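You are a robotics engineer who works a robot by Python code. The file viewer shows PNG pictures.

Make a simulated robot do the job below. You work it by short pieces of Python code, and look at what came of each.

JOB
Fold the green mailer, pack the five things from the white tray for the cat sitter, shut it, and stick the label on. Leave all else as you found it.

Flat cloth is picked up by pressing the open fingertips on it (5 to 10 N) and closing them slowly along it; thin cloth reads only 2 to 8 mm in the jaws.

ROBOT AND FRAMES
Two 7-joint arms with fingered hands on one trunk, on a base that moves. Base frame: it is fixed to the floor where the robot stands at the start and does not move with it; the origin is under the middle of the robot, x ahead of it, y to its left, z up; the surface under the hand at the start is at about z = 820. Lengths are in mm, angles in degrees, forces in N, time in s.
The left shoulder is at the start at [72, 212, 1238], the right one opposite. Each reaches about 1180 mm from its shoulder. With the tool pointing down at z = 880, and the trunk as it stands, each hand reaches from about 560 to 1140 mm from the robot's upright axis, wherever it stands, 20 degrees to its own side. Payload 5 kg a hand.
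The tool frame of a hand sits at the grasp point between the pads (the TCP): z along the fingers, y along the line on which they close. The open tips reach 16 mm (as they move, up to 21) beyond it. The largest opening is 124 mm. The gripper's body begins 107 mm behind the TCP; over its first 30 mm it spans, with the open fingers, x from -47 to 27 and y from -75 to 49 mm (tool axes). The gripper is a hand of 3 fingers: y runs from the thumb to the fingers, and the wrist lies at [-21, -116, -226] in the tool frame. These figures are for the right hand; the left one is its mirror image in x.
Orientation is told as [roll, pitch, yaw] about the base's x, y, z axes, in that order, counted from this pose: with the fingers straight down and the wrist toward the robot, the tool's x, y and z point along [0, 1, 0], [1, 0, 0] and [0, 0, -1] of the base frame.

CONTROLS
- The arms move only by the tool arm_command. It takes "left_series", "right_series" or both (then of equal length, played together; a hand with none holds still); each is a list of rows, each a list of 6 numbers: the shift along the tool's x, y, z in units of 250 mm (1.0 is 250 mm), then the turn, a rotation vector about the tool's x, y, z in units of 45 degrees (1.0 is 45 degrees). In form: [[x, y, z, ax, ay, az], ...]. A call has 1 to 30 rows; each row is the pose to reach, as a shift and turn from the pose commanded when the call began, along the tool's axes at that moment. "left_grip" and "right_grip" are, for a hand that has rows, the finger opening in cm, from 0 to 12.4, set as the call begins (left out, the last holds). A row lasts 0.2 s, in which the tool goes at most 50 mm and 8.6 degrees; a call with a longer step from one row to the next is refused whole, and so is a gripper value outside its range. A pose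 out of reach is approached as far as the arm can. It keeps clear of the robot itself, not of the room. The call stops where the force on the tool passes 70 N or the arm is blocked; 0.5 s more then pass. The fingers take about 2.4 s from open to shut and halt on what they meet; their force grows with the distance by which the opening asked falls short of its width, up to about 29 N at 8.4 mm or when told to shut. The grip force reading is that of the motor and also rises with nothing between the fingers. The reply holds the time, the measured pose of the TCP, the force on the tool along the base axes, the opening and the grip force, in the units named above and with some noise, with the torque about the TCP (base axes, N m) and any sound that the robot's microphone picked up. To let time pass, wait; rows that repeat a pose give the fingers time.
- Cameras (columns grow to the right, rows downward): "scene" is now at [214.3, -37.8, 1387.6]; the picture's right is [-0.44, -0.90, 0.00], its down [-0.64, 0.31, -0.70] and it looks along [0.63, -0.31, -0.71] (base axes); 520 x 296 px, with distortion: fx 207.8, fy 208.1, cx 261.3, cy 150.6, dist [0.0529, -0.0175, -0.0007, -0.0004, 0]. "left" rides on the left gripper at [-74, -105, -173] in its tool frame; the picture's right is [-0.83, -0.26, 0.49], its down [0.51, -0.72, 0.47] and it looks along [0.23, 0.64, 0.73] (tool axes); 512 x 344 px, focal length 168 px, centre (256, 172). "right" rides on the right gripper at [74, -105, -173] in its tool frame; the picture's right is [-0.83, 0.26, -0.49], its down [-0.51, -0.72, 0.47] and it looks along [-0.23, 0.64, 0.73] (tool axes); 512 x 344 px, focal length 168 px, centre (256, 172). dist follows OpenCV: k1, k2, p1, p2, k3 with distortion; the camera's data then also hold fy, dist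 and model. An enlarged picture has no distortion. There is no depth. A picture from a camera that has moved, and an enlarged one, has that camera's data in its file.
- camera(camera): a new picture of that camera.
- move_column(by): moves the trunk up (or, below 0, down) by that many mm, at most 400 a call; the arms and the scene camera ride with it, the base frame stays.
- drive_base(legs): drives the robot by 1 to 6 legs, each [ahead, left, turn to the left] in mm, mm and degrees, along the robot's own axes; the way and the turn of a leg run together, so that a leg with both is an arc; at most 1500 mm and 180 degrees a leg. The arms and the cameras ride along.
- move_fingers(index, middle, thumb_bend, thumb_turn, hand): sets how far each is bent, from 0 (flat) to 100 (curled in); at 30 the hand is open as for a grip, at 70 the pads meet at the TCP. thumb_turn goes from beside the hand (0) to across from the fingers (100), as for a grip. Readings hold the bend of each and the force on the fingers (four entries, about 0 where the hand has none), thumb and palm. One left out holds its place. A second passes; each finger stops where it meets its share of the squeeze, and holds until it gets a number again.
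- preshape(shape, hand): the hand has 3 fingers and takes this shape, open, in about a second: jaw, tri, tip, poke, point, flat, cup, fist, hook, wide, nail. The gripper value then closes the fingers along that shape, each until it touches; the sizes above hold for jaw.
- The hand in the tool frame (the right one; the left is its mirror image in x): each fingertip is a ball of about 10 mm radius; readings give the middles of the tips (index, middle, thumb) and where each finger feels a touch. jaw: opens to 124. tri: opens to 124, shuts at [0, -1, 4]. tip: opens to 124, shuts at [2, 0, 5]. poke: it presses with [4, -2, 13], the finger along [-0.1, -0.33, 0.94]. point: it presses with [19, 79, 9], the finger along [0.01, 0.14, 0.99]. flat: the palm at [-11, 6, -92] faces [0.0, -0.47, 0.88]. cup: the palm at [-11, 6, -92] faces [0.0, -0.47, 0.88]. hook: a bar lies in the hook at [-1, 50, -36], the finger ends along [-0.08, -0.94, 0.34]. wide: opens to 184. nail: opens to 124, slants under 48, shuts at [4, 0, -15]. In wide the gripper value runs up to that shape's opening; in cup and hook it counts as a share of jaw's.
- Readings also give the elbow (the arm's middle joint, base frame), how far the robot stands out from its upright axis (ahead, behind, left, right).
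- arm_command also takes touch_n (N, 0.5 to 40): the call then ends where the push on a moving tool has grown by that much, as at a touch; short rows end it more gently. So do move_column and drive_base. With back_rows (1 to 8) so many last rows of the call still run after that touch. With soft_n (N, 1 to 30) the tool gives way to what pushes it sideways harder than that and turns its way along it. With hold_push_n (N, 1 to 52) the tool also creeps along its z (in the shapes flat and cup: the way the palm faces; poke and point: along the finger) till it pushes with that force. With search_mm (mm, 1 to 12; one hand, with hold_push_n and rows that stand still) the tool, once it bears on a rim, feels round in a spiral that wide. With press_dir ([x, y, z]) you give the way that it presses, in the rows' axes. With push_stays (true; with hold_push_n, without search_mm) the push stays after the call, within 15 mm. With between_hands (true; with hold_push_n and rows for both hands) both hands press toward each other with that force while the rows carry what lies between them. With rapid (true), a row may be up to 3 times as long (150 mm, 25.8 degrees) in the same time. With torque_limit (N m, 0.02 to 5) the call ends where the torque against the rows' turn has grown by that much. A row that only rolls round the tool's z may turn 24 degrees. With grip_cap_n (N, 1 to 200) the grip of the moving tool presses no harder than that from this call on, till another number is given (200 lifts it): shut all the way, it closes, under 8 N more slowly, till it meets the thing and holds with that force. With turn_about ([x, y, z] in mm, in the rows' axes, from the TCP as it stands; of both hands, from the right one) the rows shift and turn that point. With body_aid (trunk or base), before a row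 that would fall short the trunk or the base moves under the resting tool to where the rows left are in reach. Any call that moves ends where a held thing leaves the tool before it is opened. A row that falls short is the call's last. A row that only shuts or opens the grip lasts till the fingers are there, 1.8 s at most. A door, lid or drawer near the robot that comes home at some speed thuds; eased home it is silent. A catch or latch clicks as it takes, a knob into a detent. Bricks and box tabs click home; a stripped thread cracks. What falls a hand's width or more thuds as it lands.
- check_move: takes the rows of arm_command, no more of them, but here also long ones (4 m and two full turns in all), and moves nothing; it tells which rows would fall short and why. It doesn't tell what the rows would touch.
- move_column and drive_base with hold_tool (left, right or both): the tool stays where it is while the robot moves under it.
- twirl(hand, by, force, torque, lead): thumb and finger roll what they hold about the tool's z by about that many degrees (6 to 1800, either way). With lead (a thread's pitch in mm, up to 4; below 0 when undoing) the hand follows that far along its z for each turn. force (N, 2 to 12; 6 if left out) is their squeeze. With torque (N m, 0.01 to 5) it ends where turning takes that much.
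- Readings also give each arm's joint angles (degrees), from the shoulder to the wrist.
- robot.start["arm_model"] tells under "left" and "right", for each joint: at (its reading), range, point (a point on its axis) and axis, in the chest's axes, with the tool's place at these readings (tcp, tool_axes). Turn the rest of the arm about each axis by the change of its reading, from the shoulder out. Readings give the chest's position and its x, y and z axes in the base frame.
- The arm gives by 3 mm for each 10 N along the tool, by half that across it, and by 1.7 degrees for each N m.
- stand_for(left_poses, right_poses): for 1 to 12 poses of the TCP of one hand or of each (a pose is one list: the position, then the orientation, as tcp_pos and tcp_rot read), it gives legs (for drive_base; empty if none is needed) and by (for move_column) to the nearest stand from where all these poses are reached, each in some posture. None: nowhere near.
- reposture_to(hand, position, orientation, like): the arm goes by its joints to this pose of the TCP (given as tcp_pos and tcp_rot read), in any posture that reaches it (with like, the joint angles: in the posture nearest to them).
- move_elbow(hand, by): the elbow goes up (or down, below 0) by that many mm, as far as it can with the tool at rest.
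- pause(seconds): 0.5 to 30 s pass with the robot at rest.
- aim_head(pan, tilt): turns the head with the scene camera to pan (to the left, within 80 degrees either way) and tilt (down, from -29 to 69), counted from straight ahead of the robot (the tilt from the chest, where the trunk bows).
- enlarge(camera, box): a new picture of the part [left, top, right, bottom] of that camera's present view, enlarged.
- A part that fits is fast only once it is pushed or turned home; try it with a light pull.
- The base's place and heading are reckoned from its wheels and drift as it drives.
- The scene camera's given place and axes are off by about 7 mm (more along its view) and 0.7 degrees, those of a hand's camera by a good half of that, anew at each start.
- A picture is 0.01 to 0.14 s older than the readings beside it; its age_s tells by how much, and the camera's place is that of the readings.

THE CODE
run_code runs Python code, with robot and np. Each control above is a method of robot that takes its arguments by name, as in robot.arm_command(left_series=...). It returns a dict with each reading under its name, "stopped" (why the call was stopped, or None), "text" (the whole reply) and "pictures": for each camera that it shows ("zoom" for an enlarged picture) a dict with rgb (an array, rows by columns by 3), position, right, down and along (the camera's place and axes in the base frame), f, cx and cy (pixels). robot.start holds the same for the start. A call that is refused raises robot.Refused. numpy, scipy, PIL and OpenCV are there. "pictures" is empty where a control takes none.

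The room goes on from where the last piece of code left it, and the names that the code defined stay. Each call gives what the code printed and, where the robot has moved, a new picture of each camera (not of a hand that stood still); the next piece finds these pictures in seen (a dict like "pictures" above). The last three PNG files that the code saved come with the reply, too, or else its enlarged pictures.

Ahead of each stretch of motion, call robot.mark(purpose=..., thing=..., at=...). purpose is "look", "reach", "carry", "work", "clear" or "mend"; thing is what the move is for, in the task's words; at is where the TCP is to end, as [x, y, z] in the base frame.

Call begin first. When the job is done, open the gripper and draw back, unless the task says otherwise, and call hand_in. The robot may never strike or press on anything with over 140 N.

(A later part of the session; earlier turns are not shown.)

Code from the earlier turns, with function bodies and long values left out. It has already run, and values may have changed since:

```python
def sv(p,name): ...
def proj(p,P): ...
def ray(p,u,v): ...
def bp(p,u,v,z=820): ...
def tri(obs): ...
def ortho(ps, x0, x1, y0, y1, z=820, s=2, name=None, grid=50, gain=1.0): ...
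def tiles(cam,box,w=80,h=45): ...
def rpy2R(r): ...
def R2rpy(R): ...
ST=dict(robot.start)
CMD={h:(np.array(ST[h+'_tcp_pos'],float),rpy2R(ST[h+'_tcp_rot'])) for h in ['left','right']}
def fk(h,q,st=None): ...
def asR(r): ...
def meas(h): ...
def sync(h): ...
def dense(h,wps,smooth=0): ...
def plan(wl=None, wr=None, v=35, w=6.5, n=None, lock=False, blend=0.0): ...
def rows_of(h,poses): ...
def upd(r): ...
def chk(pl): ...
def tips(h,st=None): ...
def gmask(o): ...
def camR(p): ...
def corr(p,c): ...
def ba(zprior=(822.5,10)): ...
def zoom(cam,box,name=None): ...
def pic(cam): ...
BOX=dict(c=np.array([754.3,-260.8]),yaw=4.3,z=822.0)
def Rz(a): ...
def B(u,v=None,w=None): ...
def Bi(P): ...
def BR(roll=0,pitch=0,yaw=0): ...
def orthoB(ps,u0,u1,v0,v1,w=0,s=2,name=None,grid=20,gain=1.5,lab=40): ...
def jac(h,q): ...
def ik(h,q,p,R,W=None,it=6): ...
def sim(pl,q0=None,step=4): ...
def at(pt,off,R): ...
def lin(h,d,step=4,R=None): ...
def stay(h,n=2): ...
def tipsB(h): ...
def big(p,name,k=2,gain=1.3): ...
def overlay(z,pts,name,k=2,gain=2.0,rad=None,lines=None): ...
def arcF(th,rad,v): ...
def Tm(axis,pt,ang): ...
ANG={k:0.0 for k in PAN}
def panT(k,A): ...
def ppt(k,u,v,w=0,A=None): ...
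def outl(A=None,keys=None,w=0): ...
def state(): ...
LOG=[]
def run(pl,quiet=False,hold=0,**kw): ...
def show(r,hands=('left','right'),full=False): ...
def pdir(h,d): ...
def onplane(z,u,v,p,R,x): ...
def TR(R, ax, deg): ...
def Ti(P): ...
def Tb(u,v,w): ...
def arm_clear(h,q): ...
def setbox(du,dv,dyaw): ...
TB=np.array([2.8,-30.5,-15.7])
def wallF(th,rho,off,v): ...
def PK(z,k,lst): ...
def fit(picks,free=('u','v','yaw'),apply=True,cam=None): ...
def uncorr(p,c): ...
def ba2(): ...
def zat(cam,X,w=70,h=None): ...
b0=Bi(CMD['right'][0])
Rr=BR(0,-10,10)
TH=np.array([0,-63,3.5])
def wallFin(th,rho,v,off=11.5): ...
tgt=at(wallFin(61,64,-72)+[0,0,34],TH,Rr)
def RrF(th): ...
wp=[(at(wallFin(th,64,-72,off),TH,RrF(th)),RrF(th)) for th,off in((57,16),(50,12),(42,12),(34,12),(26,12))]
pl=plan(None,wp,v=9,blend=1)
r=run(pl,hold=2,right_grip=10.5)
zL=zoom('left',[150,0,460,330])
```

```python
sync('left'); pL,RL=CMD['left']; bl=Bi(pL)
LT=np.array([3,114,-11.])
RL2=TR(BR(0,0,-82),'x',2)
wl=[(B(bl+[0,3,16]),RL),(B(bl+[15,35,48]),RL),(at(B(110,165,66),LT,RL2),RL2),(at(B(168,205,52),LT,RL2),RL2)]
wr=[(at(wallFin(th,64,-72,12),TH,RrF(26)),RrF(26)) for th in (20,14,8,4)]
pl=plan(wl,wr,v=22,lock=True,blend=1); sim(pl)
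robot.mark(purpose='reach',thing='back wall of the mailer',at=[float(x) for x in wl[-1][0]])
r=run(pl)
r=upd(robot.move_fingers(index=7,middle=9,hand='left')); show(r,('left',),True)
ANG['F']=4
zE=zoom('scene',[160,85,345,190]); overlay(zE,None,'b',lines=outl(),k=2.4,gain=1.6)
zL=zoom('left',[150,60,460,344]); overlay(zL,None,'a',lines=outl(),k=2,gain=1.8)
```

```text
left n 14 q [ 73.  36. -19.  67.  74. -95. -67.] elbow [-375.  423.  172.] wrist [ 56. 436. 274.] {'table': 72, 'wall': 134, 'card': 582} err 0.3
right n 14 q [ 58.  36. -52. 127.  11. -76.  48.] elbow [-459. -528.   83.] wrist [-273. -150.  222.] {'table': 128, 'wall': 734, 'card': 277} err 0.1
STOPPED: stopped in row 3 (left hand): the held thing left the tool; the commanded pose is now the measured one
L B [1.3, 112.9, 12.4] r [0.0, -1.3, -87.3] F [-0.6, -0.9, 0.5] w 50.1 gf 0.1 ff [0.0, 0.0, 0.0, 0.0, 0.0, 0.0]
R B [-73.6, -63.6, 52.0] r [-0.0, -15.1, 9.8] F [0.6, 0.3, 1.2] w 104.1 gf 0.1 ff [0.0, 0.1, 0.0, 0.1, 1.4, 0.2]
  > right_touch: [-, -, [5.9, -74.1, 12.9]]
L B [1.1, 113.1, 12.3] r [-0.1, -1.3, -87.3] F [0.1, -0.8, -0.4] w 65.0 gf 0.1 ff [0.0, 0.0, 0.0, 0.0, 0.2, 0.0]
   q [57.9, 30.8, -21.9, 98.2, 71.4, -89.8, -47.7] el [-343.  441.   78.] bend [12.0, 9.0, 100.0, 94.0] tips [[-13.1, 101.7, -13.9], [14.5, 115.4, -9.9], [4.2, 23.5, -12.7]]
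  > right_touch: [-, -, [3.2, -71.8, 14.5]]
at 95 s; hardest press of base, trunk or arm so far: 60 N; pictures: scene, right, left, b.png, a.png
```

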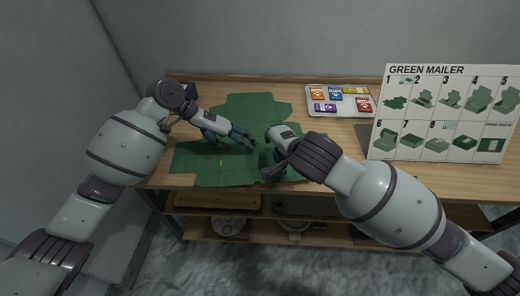

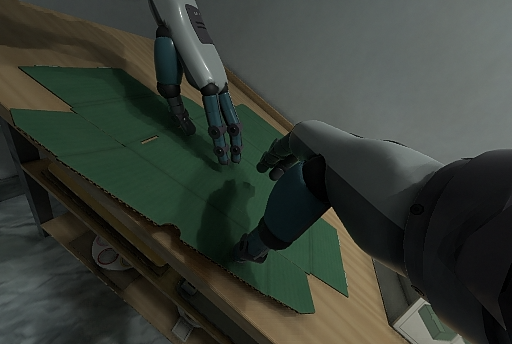

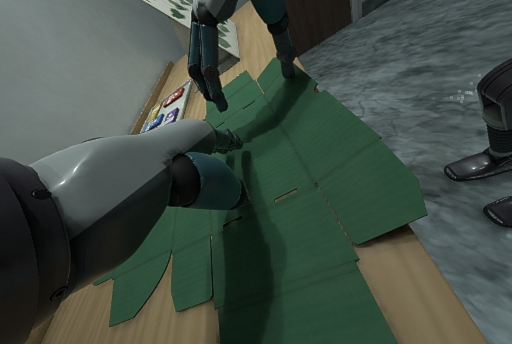

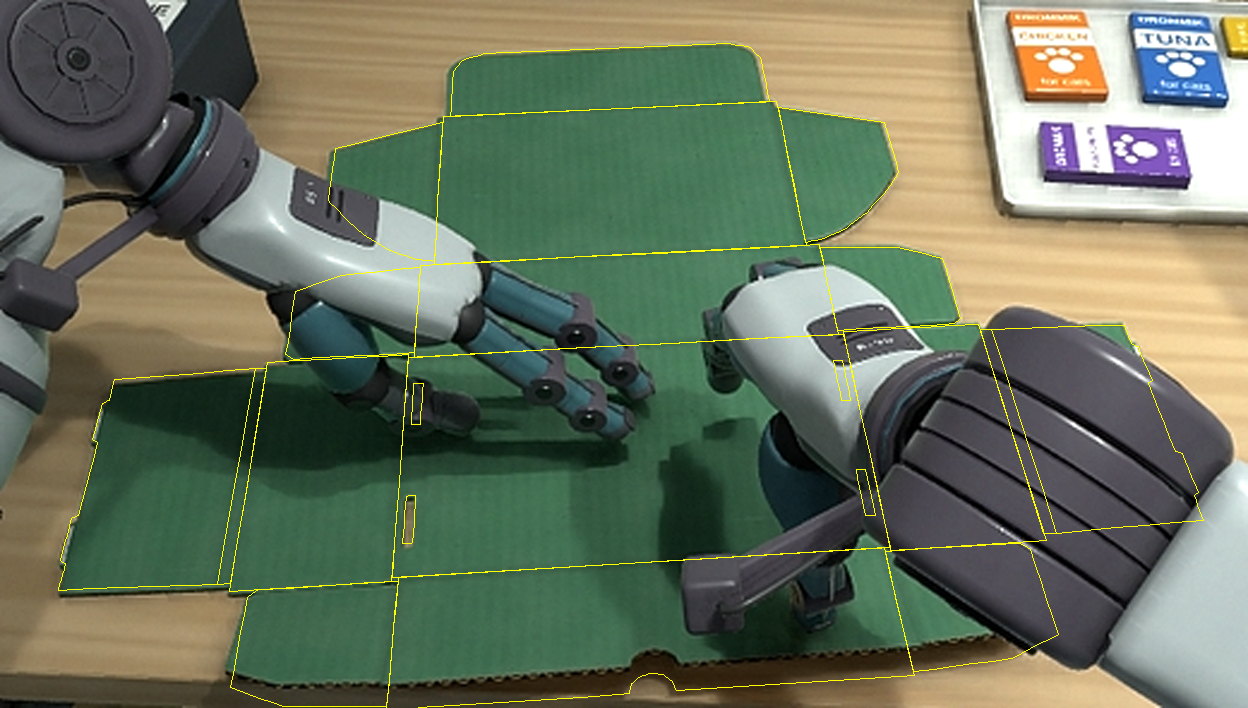

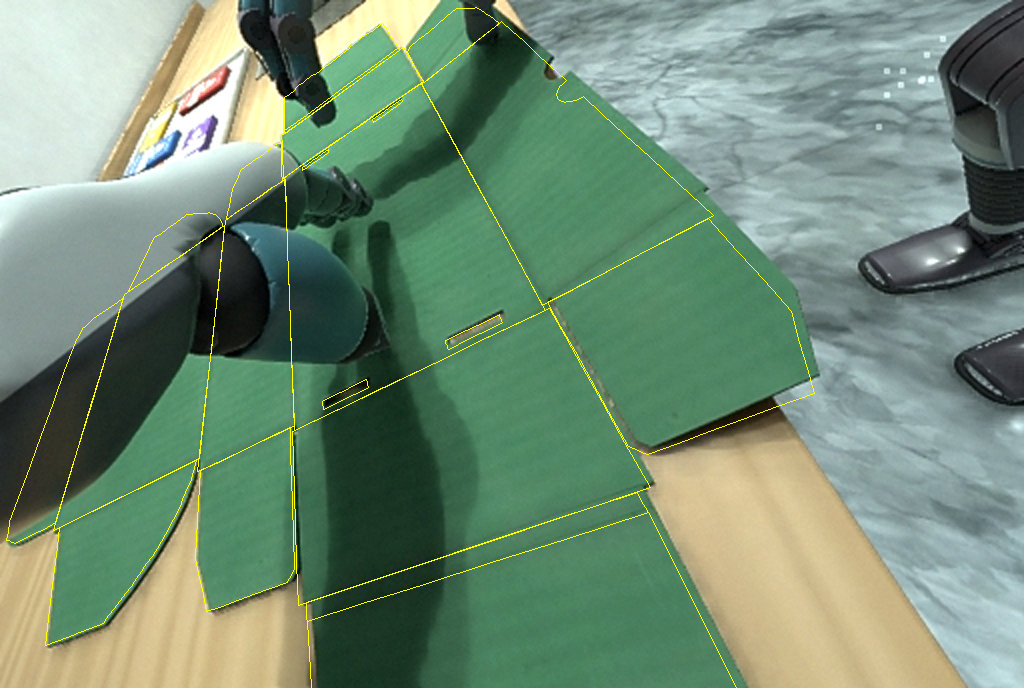

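```python
_run2=run
def run(pl,quiet=False,hold=0,goon=False,**kw):
    r=_run2(pl,quiet=quiet,hold=hold,**kw)
    if goon and r['stopped'] and 'held thing left' in r['stopped']:
        h0=next(iter(pl)); 
        d=sum(np.array([np.linalg.norm(p-CMD[h][0]) for p,_ in pl[h]]) for h in pl); i=int(np.argmin(d))+1
        if i<len(pl[h0]): r=_run2({h:v[i:] for h,v in pl.items()},quiet=quiet,hold=hold,**kw)
    return r
sync('left');sync('right')
pl=plan(wl[1:],wr[1:],v=24,lock=True,blend=1); sim(pl)
r=run(pl,hold=1); print(tipsB('left'),tipsB('right'))
zE=zoom('scene',[160,85,345,190]); overlay(zE,None,'b',lines=outl(),k=2.4,gain=1.6)
zL=zoom('left',[190,60,490,300]); overlay(zL,None,'a',lines=outl(),k=2,gain=1.8)
```

```text
left n 12 q [ 73.  36. -19.  67.  74. -95. -67.] elbow [-375.  423.  172.] wrist [ 56. 436. 274.] {'table': 84, 'wall': 134, 'card': 597} err 0.0
right n 12 q [ 58.  35. -52. 128.  11. -76.  48.] elbow [-458. -527.   82.] wrist [-273. -150.  222.] {'table': 127, 'wall': 734, 'card': 277} err 0.0
L B [149.0, 315.1, 42.7] r [-0.1, 1.8, -82.0] F [-0.1, 1.5, -0.7] w 72.8 gf 0.0 ff [0.0, 0.1, 0.0, 0.0, 0.0, 0.0]
R B [-81.3, -61.6, 36.8] r [-0.0, -15.1, 9.8] F [1.1, 0.2, 0.9] w 104.6 gf 0.1 ff [0.0, 0.1, 0.0, 0.1, 1.0, 0.1]
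  > right_touch: [-, -, [5.2, -73.7, 14.1]]
[[150.4 205.6  57.9]
 [179.5 202.6  48.9]
 [156.5 292.1  54.6]] [[ -22.5  -42.6   47.9]
 [ -18.5  -67.2   48. ]
 [-140.3  -71.8   16.6]]
at 98 s; hardest press of base, trunk or arm so far: 60 N; pictures: scene, right, left, b.png, a.png
```

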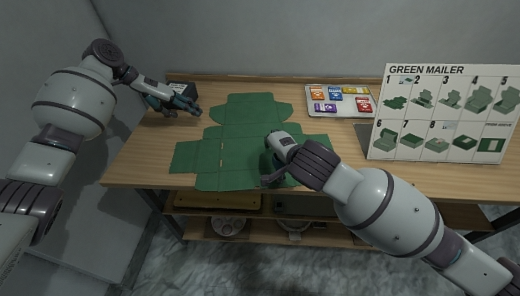

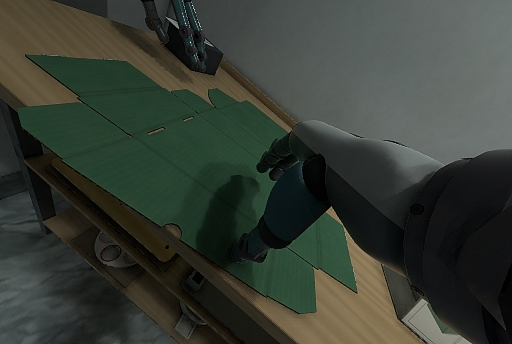

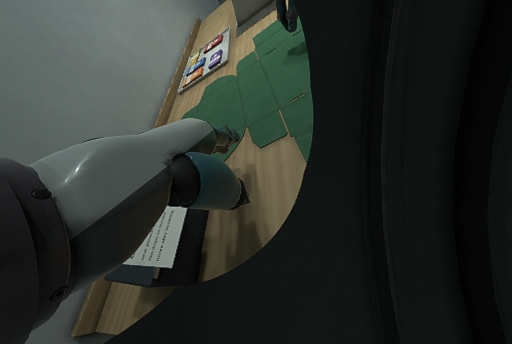

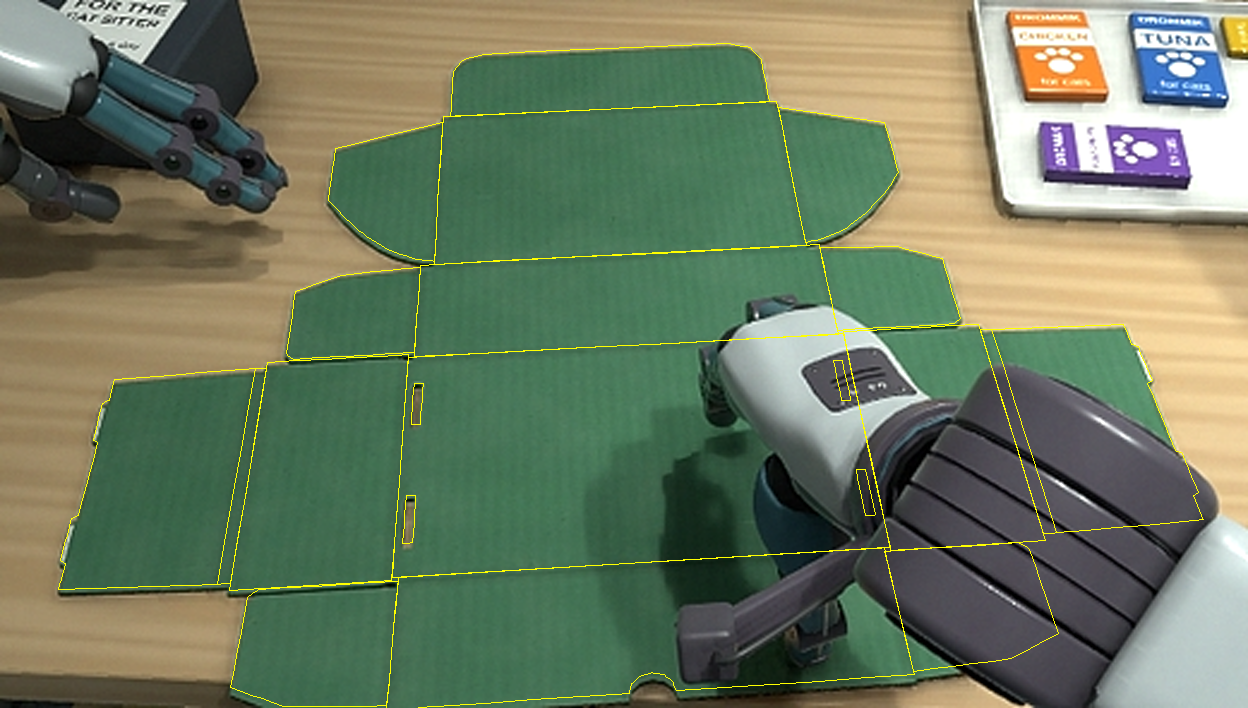

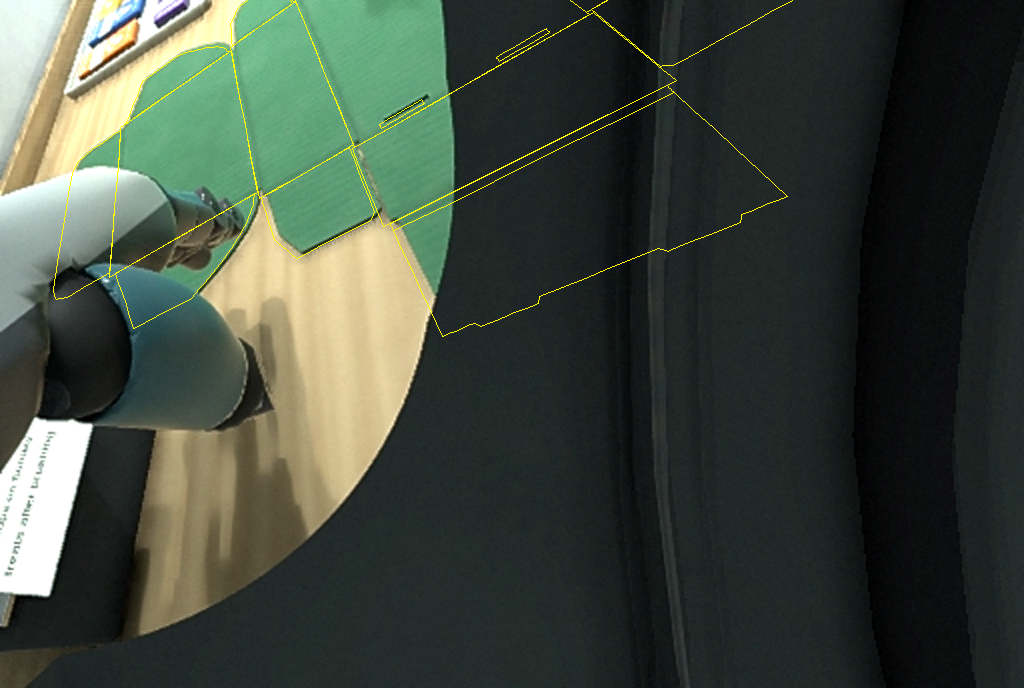

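```python
RL3=TR(BR(0,0,-86),'x',3)
LT=np.array([14.5,115,-10.])
wl=[(at(B(120,120,55),LT,RL3),RL3),(at(B(62,10,36),LT,RL3),RL3),(at(B(56,-18,20),LT,RL3),RL3)]
Rr=BR(0,-22,8)
wr=[(at(wallFin(22,66,-70,14),TH,RrF(26)),RrF(26)),(at(B(-150,-62,66),TH,Rr),Rr),(at(B(-205,-52,58),TH,Rr),Rr)]
pl=plan(wl,wr,v=26,blend=1); sim(pl)
robot.mark(purpose='mend',thing='fold up the front wall',at=[float(x) for x in wr[-1][0]])
r=run(pl,goon=True)
r=upd(robot.move_fingers(index=94,middle=94,thumb_bend=62,hand='right'))
r=run(lin('left',[0,0,-16],step=3),touch_n=3); print(tipsB('left'))
r=run(stay('left',6),hold_push_n=15,push_stays=True,press_dir=pdir('left',[0,0,-1])); print(tipsB('left')); show(r,('right',),True)
ANG['F']=25
zL=zoom('left',[150,0,460,330]); overlay(zL,None,'a',lines=outl(keys=['base','F','eFL','eFR']),k=2,gain=1.8)
```

```text
left n 10 q [ 64.  28. -26.  93.  67. -91. -46.] elbow [-402.  365.   93.] wrist [-22. 198. 247.] {'table': 78, 'wall': 148, 'card': 546} err 0.0
right n 10 q [ 54.  36. -53. 140.   0. -83.  52.] elbow [-483. -527.   67.] wrist [-365. -141.  251.] {'table': 129, 'wall': 726, 'card': 279} err 0.3
L B [34.5, 96.6, 14.0] r [0.2, 2.9, -85.9] F [-0.1, 0.0, -0.3] w 73.4 gf 0.0 ff [0.1, 0.0, 0.0, 0.0, 0.0, 0.1]
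R B [-148.9, -43.3, 86.7] r [-0.0, -22.2, 8.0] F [-0.7, 0.5, -0.5] w 105.0 gf 0.1 ff [0.0, 0.0, 0.0, 0.1, 0.0, 0.1]
STOPPED: stopped in row 6 (left hand): the force on the tool changed by as much as was asked; the commanded pose now lies on the row's line, as far along as the tool got
L B [33.4, 95.3, 5.2] r [0.3, 2.5, -85.8] F [0.0, 0.6, 2.8] w 73.9 gf 1.8 ff [0.0, 2.4, 0.1, 0.0, 0.0, 0.0]
  > left_touch: [-, [14.7, 114.8, -1.4], -]
[[ 27.8 -16.1  20.4]
 [ 56.3 -18.2   9.5]
 [ 39.3  71.6  16.9]]
L B [34.6, 97.4, -0.8] r [0.5, 1.8, -85.7] F [-2.6, 4.7, 14.4] w 72.0 gf 6.8 ff [0.1, 0.0, 0.0, 0.0, 13.7, 0.0]
  > left_touch: [-, -, [2.3, 30.6, -1.5]]
[[ 29.  -13.8  15.7]
 [ 59.1 -22.2  11. ]
 [ 40.5  71.6  13.2]]
R B [-150.4, -42.7, 85.5] r [-0.1, -22.2, 8.0] F [0.3, 0.3, 0.2] w 44.1 gf 0.1 ff [0.0, 0.0, 0.1, 0.0, 0.1, 0.1]
   q [54.3, 35.6, -53.2, 140.0, 0.0, -83.0, 51.9] el [-502. -460.   66.] bend [93.0, 94.0, 44.0, 100.0] tips [[7.2, -17.1, -55.5], [-14.1, -15.4, -56.6], [4.2, -25.0, 3.5]]
  > left_touch: [-, -, [2.3, 30.6, -1.5]]
at 106 s; hardest press of base, trunk or arm so far: 60 N; pictures: scene, right, left, a.png
```

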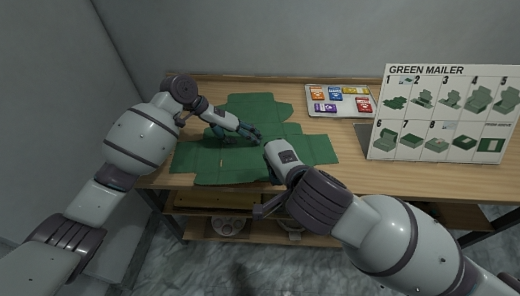

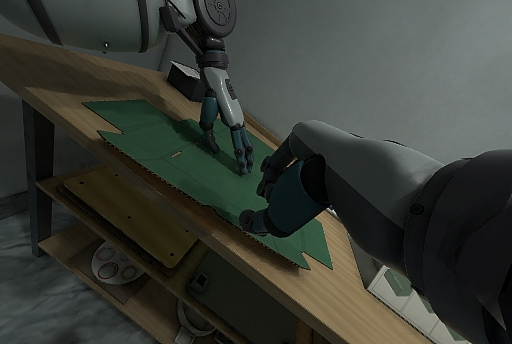

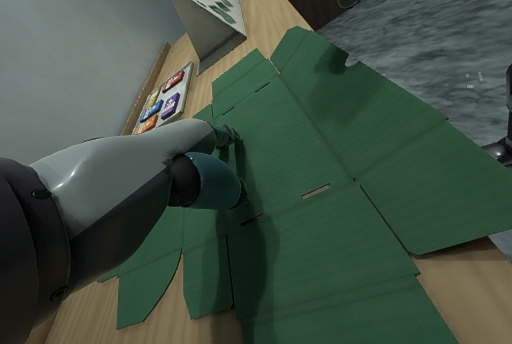

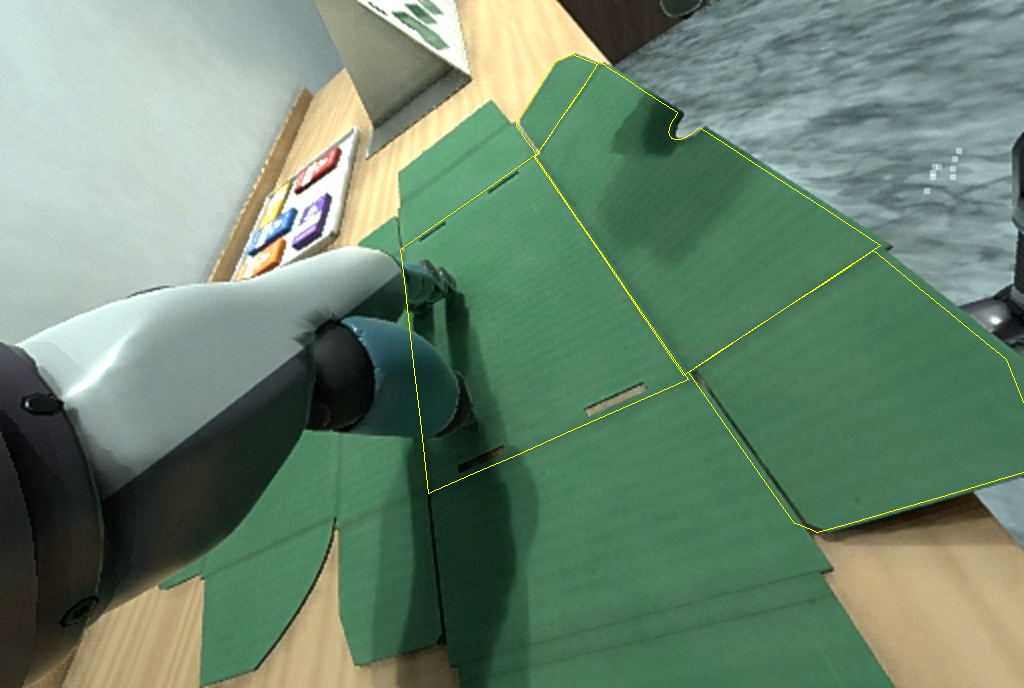

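```python
TB=np.array([4.2,-24,5.])
def RF(th): return BR(0,np.interp(th,[25,70,150],[-24,-18,-8]),6)
wp=[(at(B(-178,-36,40),TB,RF(25)),RF(25)),(at(B(-168,-34,14),TB,RF(25)),RF(25)),(at(B(-150,-34,14),TB,RF(25)),RF(25))]
wp+=[(at(wallF(th,rho,12,-34),TB,RF(th)),RF(th)) for th,rho in((30,68),(45,66),(60,65),(75,65),(90,65),(105,65),(120,66))]
robot.mark(purpose='work',thing='fold up the front wall',at=[float(x) for x in at(wallF(150,66,13,-36),TB,RF(150))])
pl=plan(None,wp,v=11,blend=1); sim(pl)
r=run(pl,goon=True); show(r,('left',))
wp=[(at(wallF(th,rho,13,-36),TB,RF(th)),RF(th)) for th,rho in((130,66),(140,66),(150,66))]
if not r['stopped']:
    r=run(plan(None,wp,v=8),hold=2,goon=True)
    r=upd(robot.pause(seconds=3)); show(r)
ANG['F']=150
zL=zoom('left',[150,0,460,330]); overlay(zL,None,'a',lines=outl(keys=['base','F','eFL','eFR']),k=2,gain=1.8)
```

```text
right n 18 q [ 65.  27. -50. 121.  15. -85.  47.] elbow [-400. -466.   87.] wrist [-221. -105.  269.] {'table': 118, 'wall': 689, 'card': 264} err 0.3
R B [-34.1, -36.1, 74.7] r [-0.2, -12.1, 5.9] F [-4.2, 0.0, -1.2] w 49.3 gf 2.2 ff [0.0, 0.1, 0.0, 0.0, 3.5, 0.1]
  > left_touch: [-, [16.2, 115.2, -1.9], [2.7, 29.6, -1.0]]
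  > right_touch: [-, -, [2.8, -29.1, 9.6]]
L B [35.1, 94.9, 0.8] r [0.5, 0.9, -86.0] F [1.8, -1.1, 14.8] w 72.8 gf 7.2 ff [0.0, 8.4, 0.0, 0.0, 6.0, 0.0]
  > left_touch: [-, [16.2, 115.2, -1.9], [2.7, 29.6, -1.0]]
  > right_touch: [-, -, [2.8, -29.1, 9.6]]
!! off right 7.2 0.2
R B [-6.4, -36.8, 57.8] r [0.1, -8.0, 5.8] F [-5.7, -0.2, 4.4] w 49.9 gf 3.6 ff [0.0, 0.0, 0.0, 0.0, 7.2, 0.0]
  > left_touch: [-, [16.7, 115.1, -1.3], [2.7, 30.5, -0.4]]
  > right_touch: [-, -, [0.3, -37.2, 14.1]]
L B [35.0, 94.9, 0.5] r [0.5, 0.8, -85.9] F [1.4, -1.5, 14.4] w 72.8 gf 7.3 ff [0.1, 8.7, 0.0, 0.0, 5.8, 0.0]
R B [-6.3, -36.8, 57.8] r [0.1, -8.0, 5.8] F [-5.1, -0.3, 3.8] w 49.9 gf 3.4 ff [0.0, 0.0, 0.1, 0.0, 6.9, 0.0]
  > left_touch: [-, [16.0, 115.0, -2.4], [2.6, 29.9, -1.0]]
  > right_touch: [-, -, [-0.4, -36.8, 14.6]]
at 115 s; hardest press of base, trunk or arm so far: 60 N; pictures: scene, right, left, a.png
```

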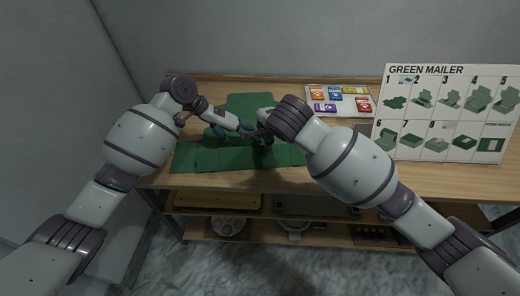

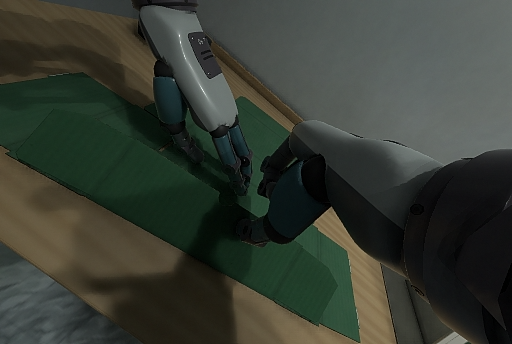

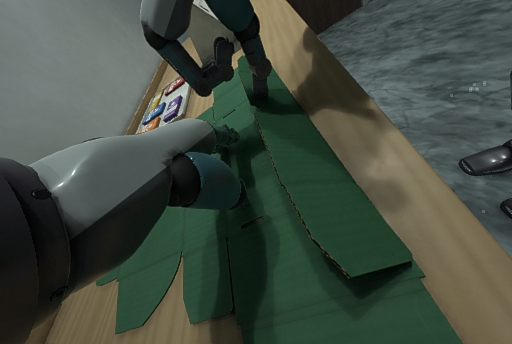

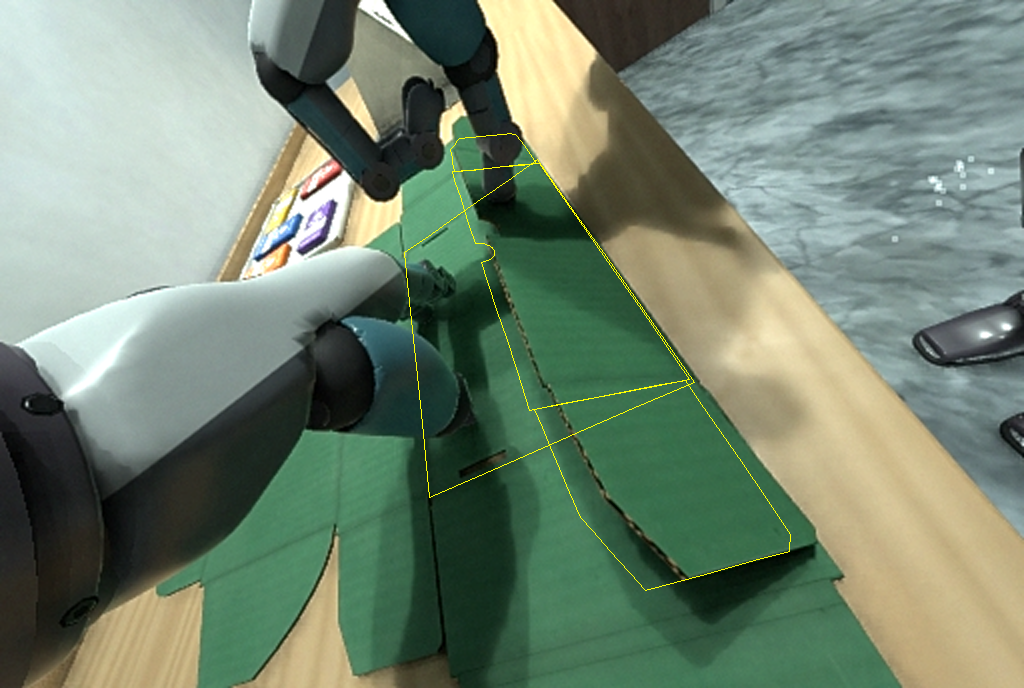

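```python
pk=PK(zL,2,[(686,579,'eFL',-137.5,193.5),(815,546,'eFL',-84,193.5),(606,497,'eFL',-150,168),(549,388,'F',-155.5,121),(843,577,'oL',-79,203),(449,665,'oL',79,203),(256,668,'fL',222,182),(459,470,'base',56,115),(503,449,'base',25,115)])
_=fit(pk,('u','v','yaw','F','eFL'))
print(LOG[-1])
```

```text
fit {'u': np.float64(-4.4), 'v': np.float64(-0.2), 'yaw': np.float64(-0.9), 'F': np.float64(137.1), 'eFL': np.float64(-5.4)} res mm [0.4, 0.4, 0.2, 2.8, 0.8, 2.6, 2.8, 2.5, 2.1] 
box in table frame [-48.1  -8.4   0. ] 6.36
time_s: 111.9
left_tcp_pos: [727.0, -170.7, 822.6]
left_tcp_rot: [0.5, 0.8, -74.3]
left_wrist_force: [1.5, -0.4, 13.4]
left_mean force: [1.64, -0.77, 13.39]
left_still pressing with: 15
left_ft_torque: [-1.09, -0.45, 0.03]
left_grip_width: 72.8
left_grip_force: 7.2
left_shape: fingers
left_bend: [5.0, 9.0, 100.0, 94.0]
left_finger forces: [0.0, 8.7, 0.0, 0.0, 5.2, 0.0]
left_fingertips: [[-13.8, 110.4, -21.5], [16.5, 114.6, -9.9], [4.9, 25.2, -15.4]]
left_touch: [-, [16.7, 115.1, -1.3], [2.7, 30.5, -0.4]]
left_joint angles: [62.0, 28.4, -25.4, 92.3, 68.1, -88.3, -47.9]
left_elbow: [318.6, 71.4, 903.0]
right_tcp_pos: [712.9, -308.0, 879.8]
right_tcp_rot: [0.1, -8.0, 17.4]
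right_wrist_force: [-5.7, -0.2, 4.4]
right_mean force: [-5.89, -0.25, 4.69]
right_ft_torque: [-0.07, 0.27, -0.02]
right_grip_width: 49.9
right_grip_force: 3.6
right_shape: fingers
right_bend: [94.0, 94.0, 42.0, 100.0]
right_finger forces: [0.0, 0.0, 0.0, 0.0, 7.2, 0.0]
right_fingertips: [[8.7, -14.7, -56.8], [-14.1, -15.4, -56.6], [4.3, -37.3, 4.3]]
right_touch: [-, -, [0.3, -37.2, 14.1]]
right_joint angles: [67.0, 25.5, -50.2, 115.2, 18.0, -84.6, 44.7]
right_elbow: [404.1, -739.5, 914.8]
right joints allow a turn about the tool's z of: [50.0, -230.0]
trunk travel left (down, up): [-434.0, 129.0]
robot x, y, heading: [6.4, -377.4, 3.9]
stands out: [792.0, 260.0, 517.0, 482.0]
chest position: [57.5, -372.3, 1249.1]
chest axes: [[0.8882, 0.0629, -0.455], [-0.0706, 0.9975, 0.0002], [0.4539, 0.032, 0.8905]]
head pan, tilt: [4.1, 48.0]
hardest press of base, trunk or arm so far: 60 N
stops so far: 1
at 115 s; hardest press of base, trunk or arm so far: 60 N; pictures: none, as the robot has not moved
```

```python
r=run(lin('right',[6,0,-11],step=3),touch_n=5); print(tipsB('right'))
zL=zoom('left',[150,0,460,330]); overlay(zL,None,'a',lines=outl(keys=['base','F','eFL','eFR']),k=2,gain=1.8)
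```

```text
STOPPED: stopped in row 3 (right hand): the force on the tool changed by as much as was asked; the commanded pose now lies on the row's line, as far along as the tool got
R B [-0.8, -36.2, 57.9] r [0.1, -7.7, 6.7] F [-4.4, -0.6, 2.7] w 49.9 gf 2.4 ff [0.1, 0.0, 0.0, 0.1, 5.1, 0.1]
  > left_touch: [-, [15.2, 115.1, -2.4], [2.2, 29.8, -1.5]]
  > right_touch: [-, -, [0.1, -36.5, 14.0]]
[[-23.8 -30.3 112.2]
 [-21.8 -53.  111.9]
 [-37.5 -36.2  48.6]]
at 116 s; hardest press of base, trunk or arm so far: 60 N; pictures: scene, a.png
```

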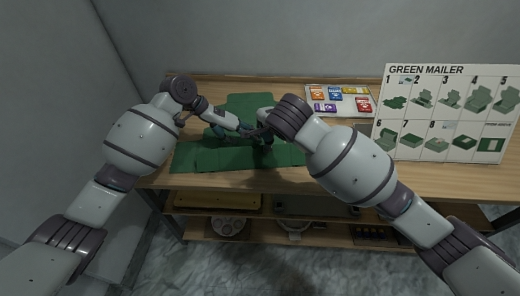

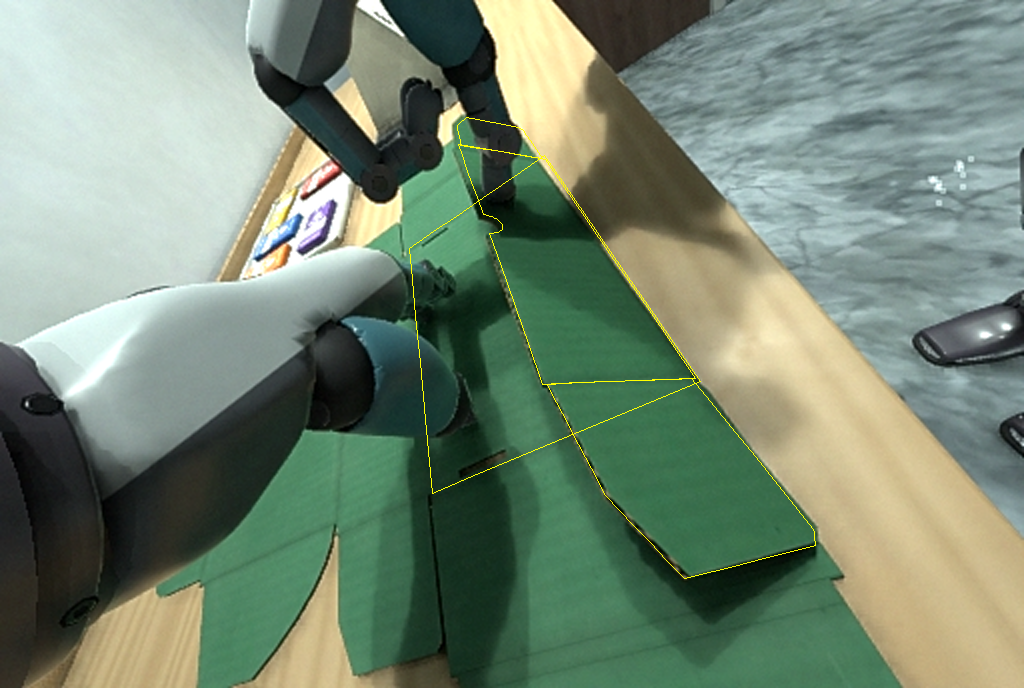

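```python
ANG['eFL']=0; setbox(2,0,0.4)
TB2=np.array([4.2,-30,4.])
wp=[(at(wallF(th,rho,13,-36),TB2,RF(th)),RF(th)) for th,rho in((125,62),(110,64),(95,66),(80,67),(68,68),(60,72))]
robot.mark(purpose='clear',thing='front wall of the mailer',at=[float(x) for x in wp[-1][0]])
r=run(plan(None,wp,v=13),hold=1); print(tipsB('right'))
ANG['F']=76
zL=zoom('left',[150,0,512,330]); overlay(zL,None,'a',lines=outl(keys=['base','F','eFL','eFR','oL']),k=2,gain=1.8)
```

```text
R B [-94.2, -38.2, 64.3] r [-0.1, -20.0, 6.1] F [1.3, 1.0, 0.5] w 47.9 gf 0.2 ff [0.1, 0.0, 0.1, 0.0, 0.0, 0.0]
  > left_touch: [-, [15.8, 115.1, -2.4], [2.7, 30.2, -1.6]]
[[-128.2  -33.   112.6]
 [-126.4  -55.8  112.2]
 [-124.   -38.8   50.1]]
at 119 s; hardest press of base, trunk or arm so far: 60 N; pictures: scene, right, a.png
```

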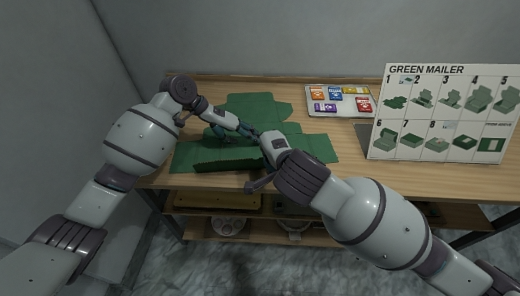

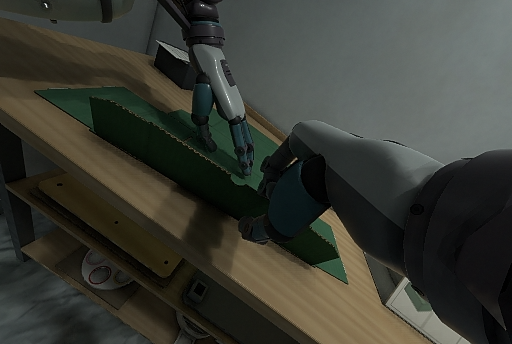

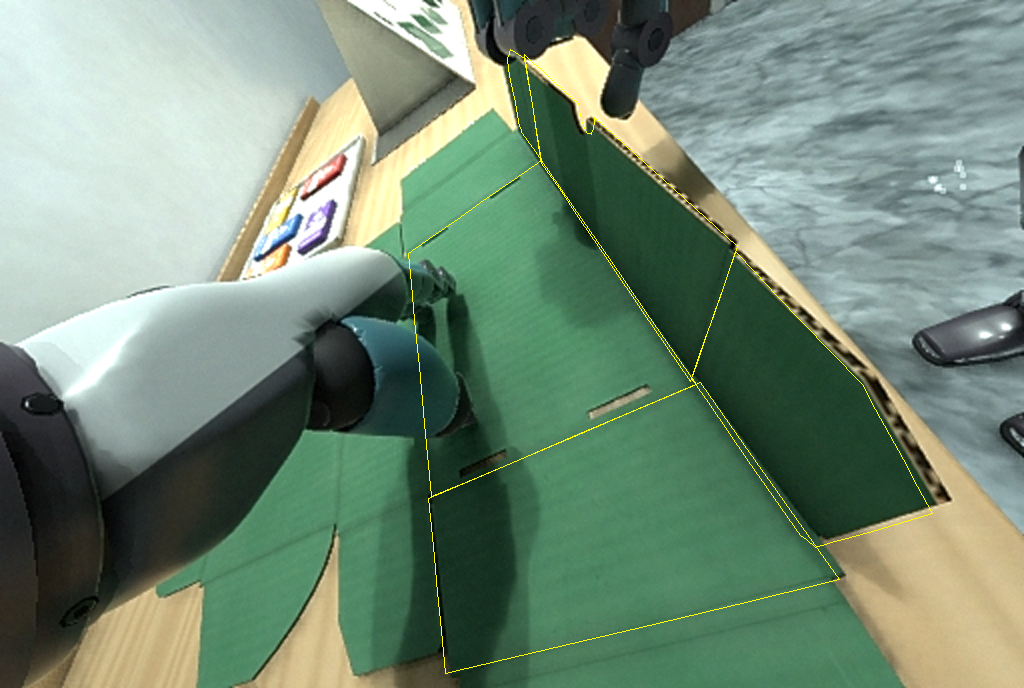

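```python
ANG['F']=77
TB=np.array([4.2,-27,4.])
def AA(**k): A=dict(ANG); A.update(k); return A
def earF(s,phi,th,rho=44,d=52,off=13.5): 
    n='eF'+('L' if s>0 else 'R'); return B(ppt(n,-77-rho,s*(121+d),-off,AA(**{'F':th,n:phi})))
def RY(yaw,pit): return TR(BR(0,0,yaw),'x',pit)
print(R2rpy(Rz(-BOX['yaw'])@RY(0,-15)))
wp=[(at(B(-122,-110,50),TB,RY(10,-18)),RY(10,-18)),(at(B(-112,-165,44),TB,RY(14,-16)),RY(14,-16))]
for phi,th,yaw in((0,77,16),(8,86,20),(25,89,27),(45,89,36),(65,89,45),(85,88,54),(105,85,62),(120,82,68),(133,80,72)):
    wp.append((at(earF(-1,phi,th),TB,RY(yaw,-14)),RY(yaw,-14)))
pl=plan(None,wp,v=13,blend=1); sim(pl); print([Bi(w[0]+w[1]@TB).round(0).tolist() for w in wp])
robot.mark(purpose='work',thing='fold in the right front ear',at=[float(x) for x in wp[-1][0]])
r=run(pl,hold=2,goon=True); print(tipsB('right'))
ANG['eFR']=130; ANG['F']=80
zL=zoom('left',[180,20,340,150]); overlay(zL,None,'a',lines=outl(keys=['base','F','eFL','eFR','oL']),k=2,gain=1.8)
zR=zoom('right',[100,100,330,330]); overlay(zR,None,'b',lines=outl(keys=['base','F','eFL','eFR','oR']),k=2,gain=2.2)
```

```text
[ 6.23336238e-17 -1.50000000e+01 -3.51008482e-16]
right n 23 q [ 78.  41. -57. 102.  90. -56. -35.] elbow [-381. -567.  193.] wrist [ -76. -251.  252.] {'table': 132, 'wall': 717, 'card': 155} err 0.0
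[[-122.0, -110.0, 50.0], [-112.0, -165.0, 44.0], [-99.0, -173.0, 39.0], [-85.0, -174.0, 43.0], [-67.0, -173.0, 43.0], [-50.0, -167.0, 43.0], [-36.0, -154.0, 44.0], [-28.0, -138.0, 45.0], [-28.0, -120.0, 47.0], [-32.0, -106.0, 50.0], [-39.0, -95.0, 50.0]]
R B [-26.7, -73.4, 56.9] r [-0.8, -14.0, 72.2] F [1.8, -1.6, 1.0] w 48.7 gf 0.2 ff [0.0, 0.0, 0.0, 0.0, 0.8, 0.0]
  > left_touch: [-, [15.6, 115.5, -2.2], [1.4, 29.2, -2.1]]
  > right_touch: [-, -, [9.7, -29.0, 5.6]]
[[ -44.2  -97.2  108.3]
 [ -22.7 -104.8  108.3]
 [ -38.9 -104.7   46.1]]
at 124 s; hardest press of base, trunk or arm so far: 60 N; pictures: scene, right, a.png, b.png
```

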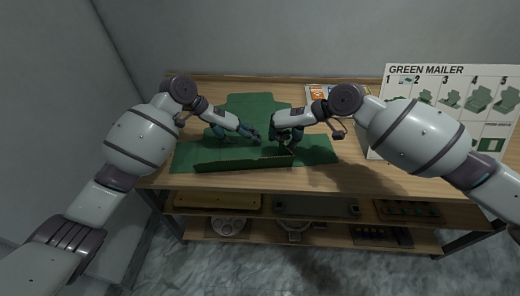

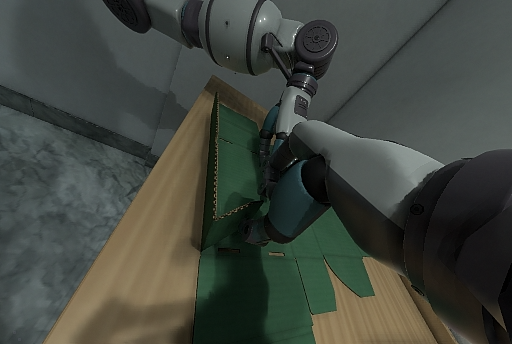

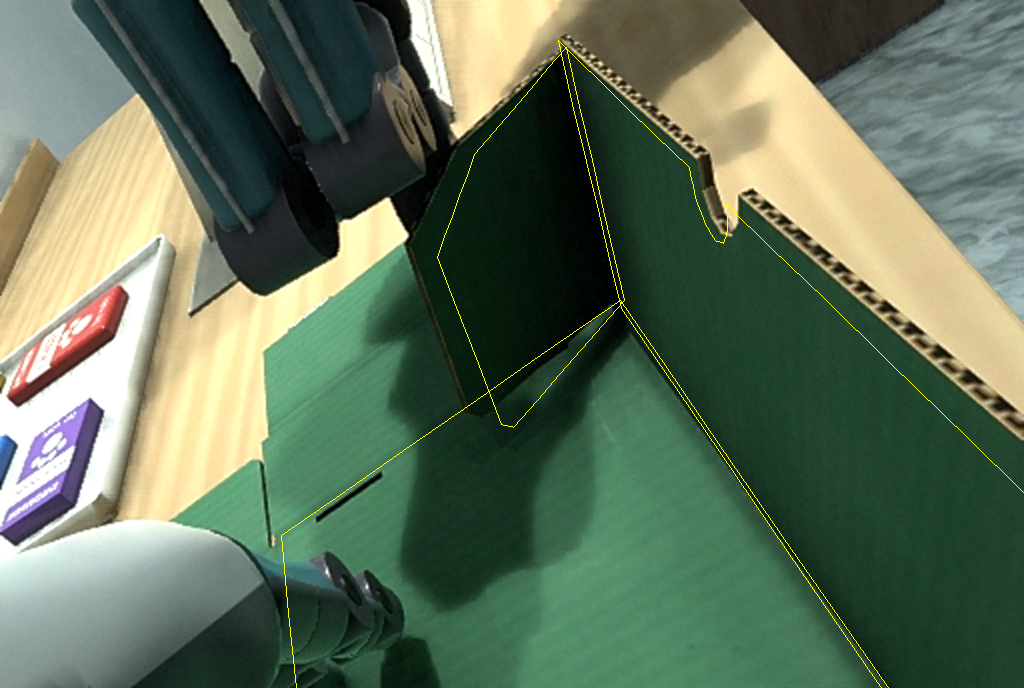

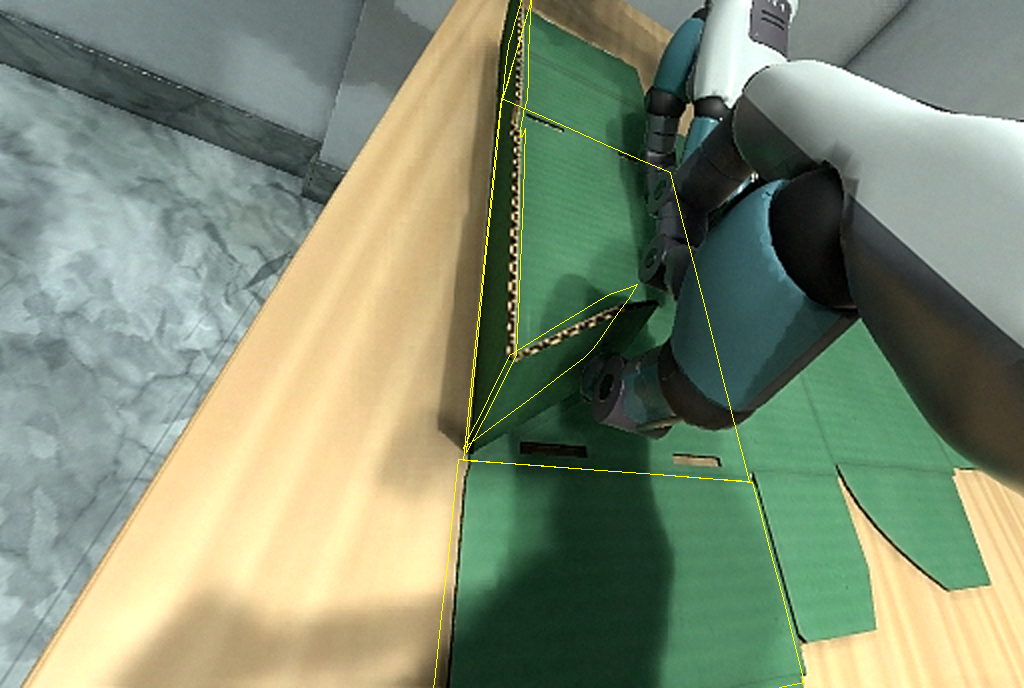

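```python
print(ST['right_fingertips'])
TB=np.array([4.2,-32,4.])
wp=[(at(earF(-1,phi,th),TB,RY(yaw,-14)),RY(yaw,-14)) for phi,th,yaw in((130,79,76),(140,78,80),(150,77,84))]
pl=plan(None,wp,v=5); sim(pl)
r=run(pl,touch_n=3); print(tipsB('right'))
ANG['eFR']=135; ANG['F']=77
zR=zoom('right',[150,130,330,290]); overlay(zR,None,'b',lines=outl(keys=['base','F','eFL','eFR','oR']),k=2,gain=2.2)
```

```text
[[8.7, -14.7, -56.8], [-14.1, -15.4, -56.6], [2.2, -35.1, 2.4]]
right n 6 q [ 80.  39. -58. 100.  98. -62. -47.] elbow [-365. -548.  194.] wrist [ -60. -232.  253.] {'table': 133, 'wall': 817, 'card': 158} err 0.1
R B [-41.1, -54.3, 58.3] r [-0.9, -14.1, 84.3] F [-0.1, -0.6, 0.3] w 48.6 gf 0.6 ff [0.1, 0.0, 0.0, 0.0, 0.7, 0.0]
  > left_touch: [-, [15.6, 115.2, -1.8], [2.1, 29.4, -2.1]]
  > right_touch: [-, -, [10.9, -30.1, 6.9]]
[[-53.5 -81.3 109.7]
 [-30.8 -84.2 109.7]
 [-47.  -86.5  47.3]]
at 125 s; hardest press of base, trunk or arm so far: 60 N; pictures: scene, right, b.png
```

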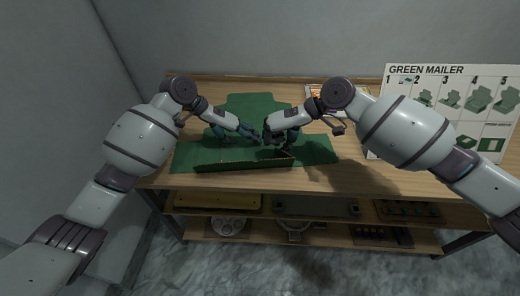

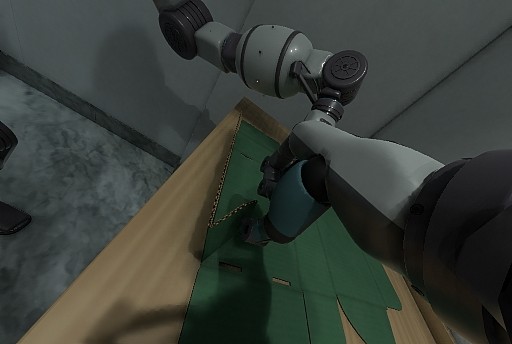

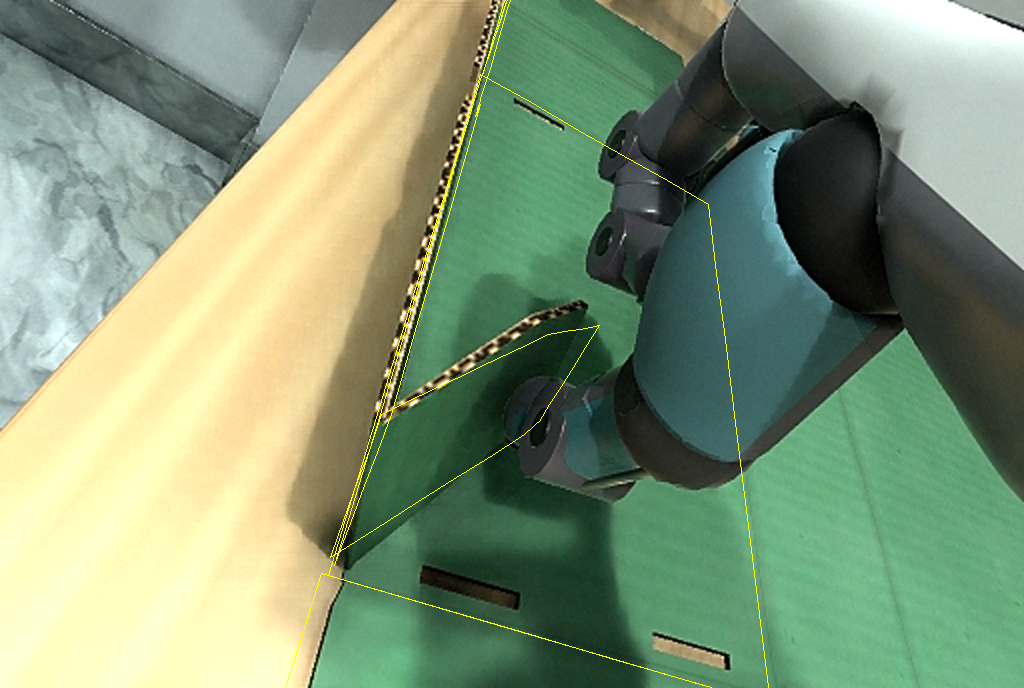

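```python
wp=[(at(earF(-1,phi,th,rho),TB,RY(yaw,-14)),RY(yaw,-14)) for phi,th,yaw,rho in((125,78,76,44),(105,78,68,46),(88,78,60,52),(74,78,50,66),(66,78,42,96))]
robot.mark(purpose='clear',thing='right front ear',at=[float(x) for x in wp[-1][0]])
r=run(plan(None,wp,v=16,blend=1),hold=1); print(tipsB('right'))
ANG['eFR']=85
zR=zoom('right',[130,120,330,330]); overlay(zR,None,'b',lines=outl(keys=['base','F','eFL','eFR','oR']),k=2,gain=2.2)
zL=zoom('left',[180,20,340,150]); overlay(zL,None,'a',lines=outl(keys=['base','F','eFL','eFR','oR','iR']),k=2,gain=1.8)
zE=zoom('scene',[160,85,345,190]); overlay(zE,None,'c',lines=outl(),k=2.4,gain=1.6)
```

```text
R B [-28.2, -137.4, 108.2] r [-0.3, -14.3, 42.2] F [0.3, 0.4, 0.0] w 49.9 gf 0.1 ff [0.0, 0.0, 0.1, 0.1, 0.0, 0.1]
  > left_touch: [-, [16.3, 115.2, -2.7], [2.2, 30.2, -2.1]]
[[ -55.1 -149.8  159.6]
 [ -40.3 -167.1  159.3]
 [ -56.3 -159.5   95.2]]
at 128 s; hardest press of base, trunk or arm so far: 60 N; pictures: scene, right, b.png, a.png, c.png
```

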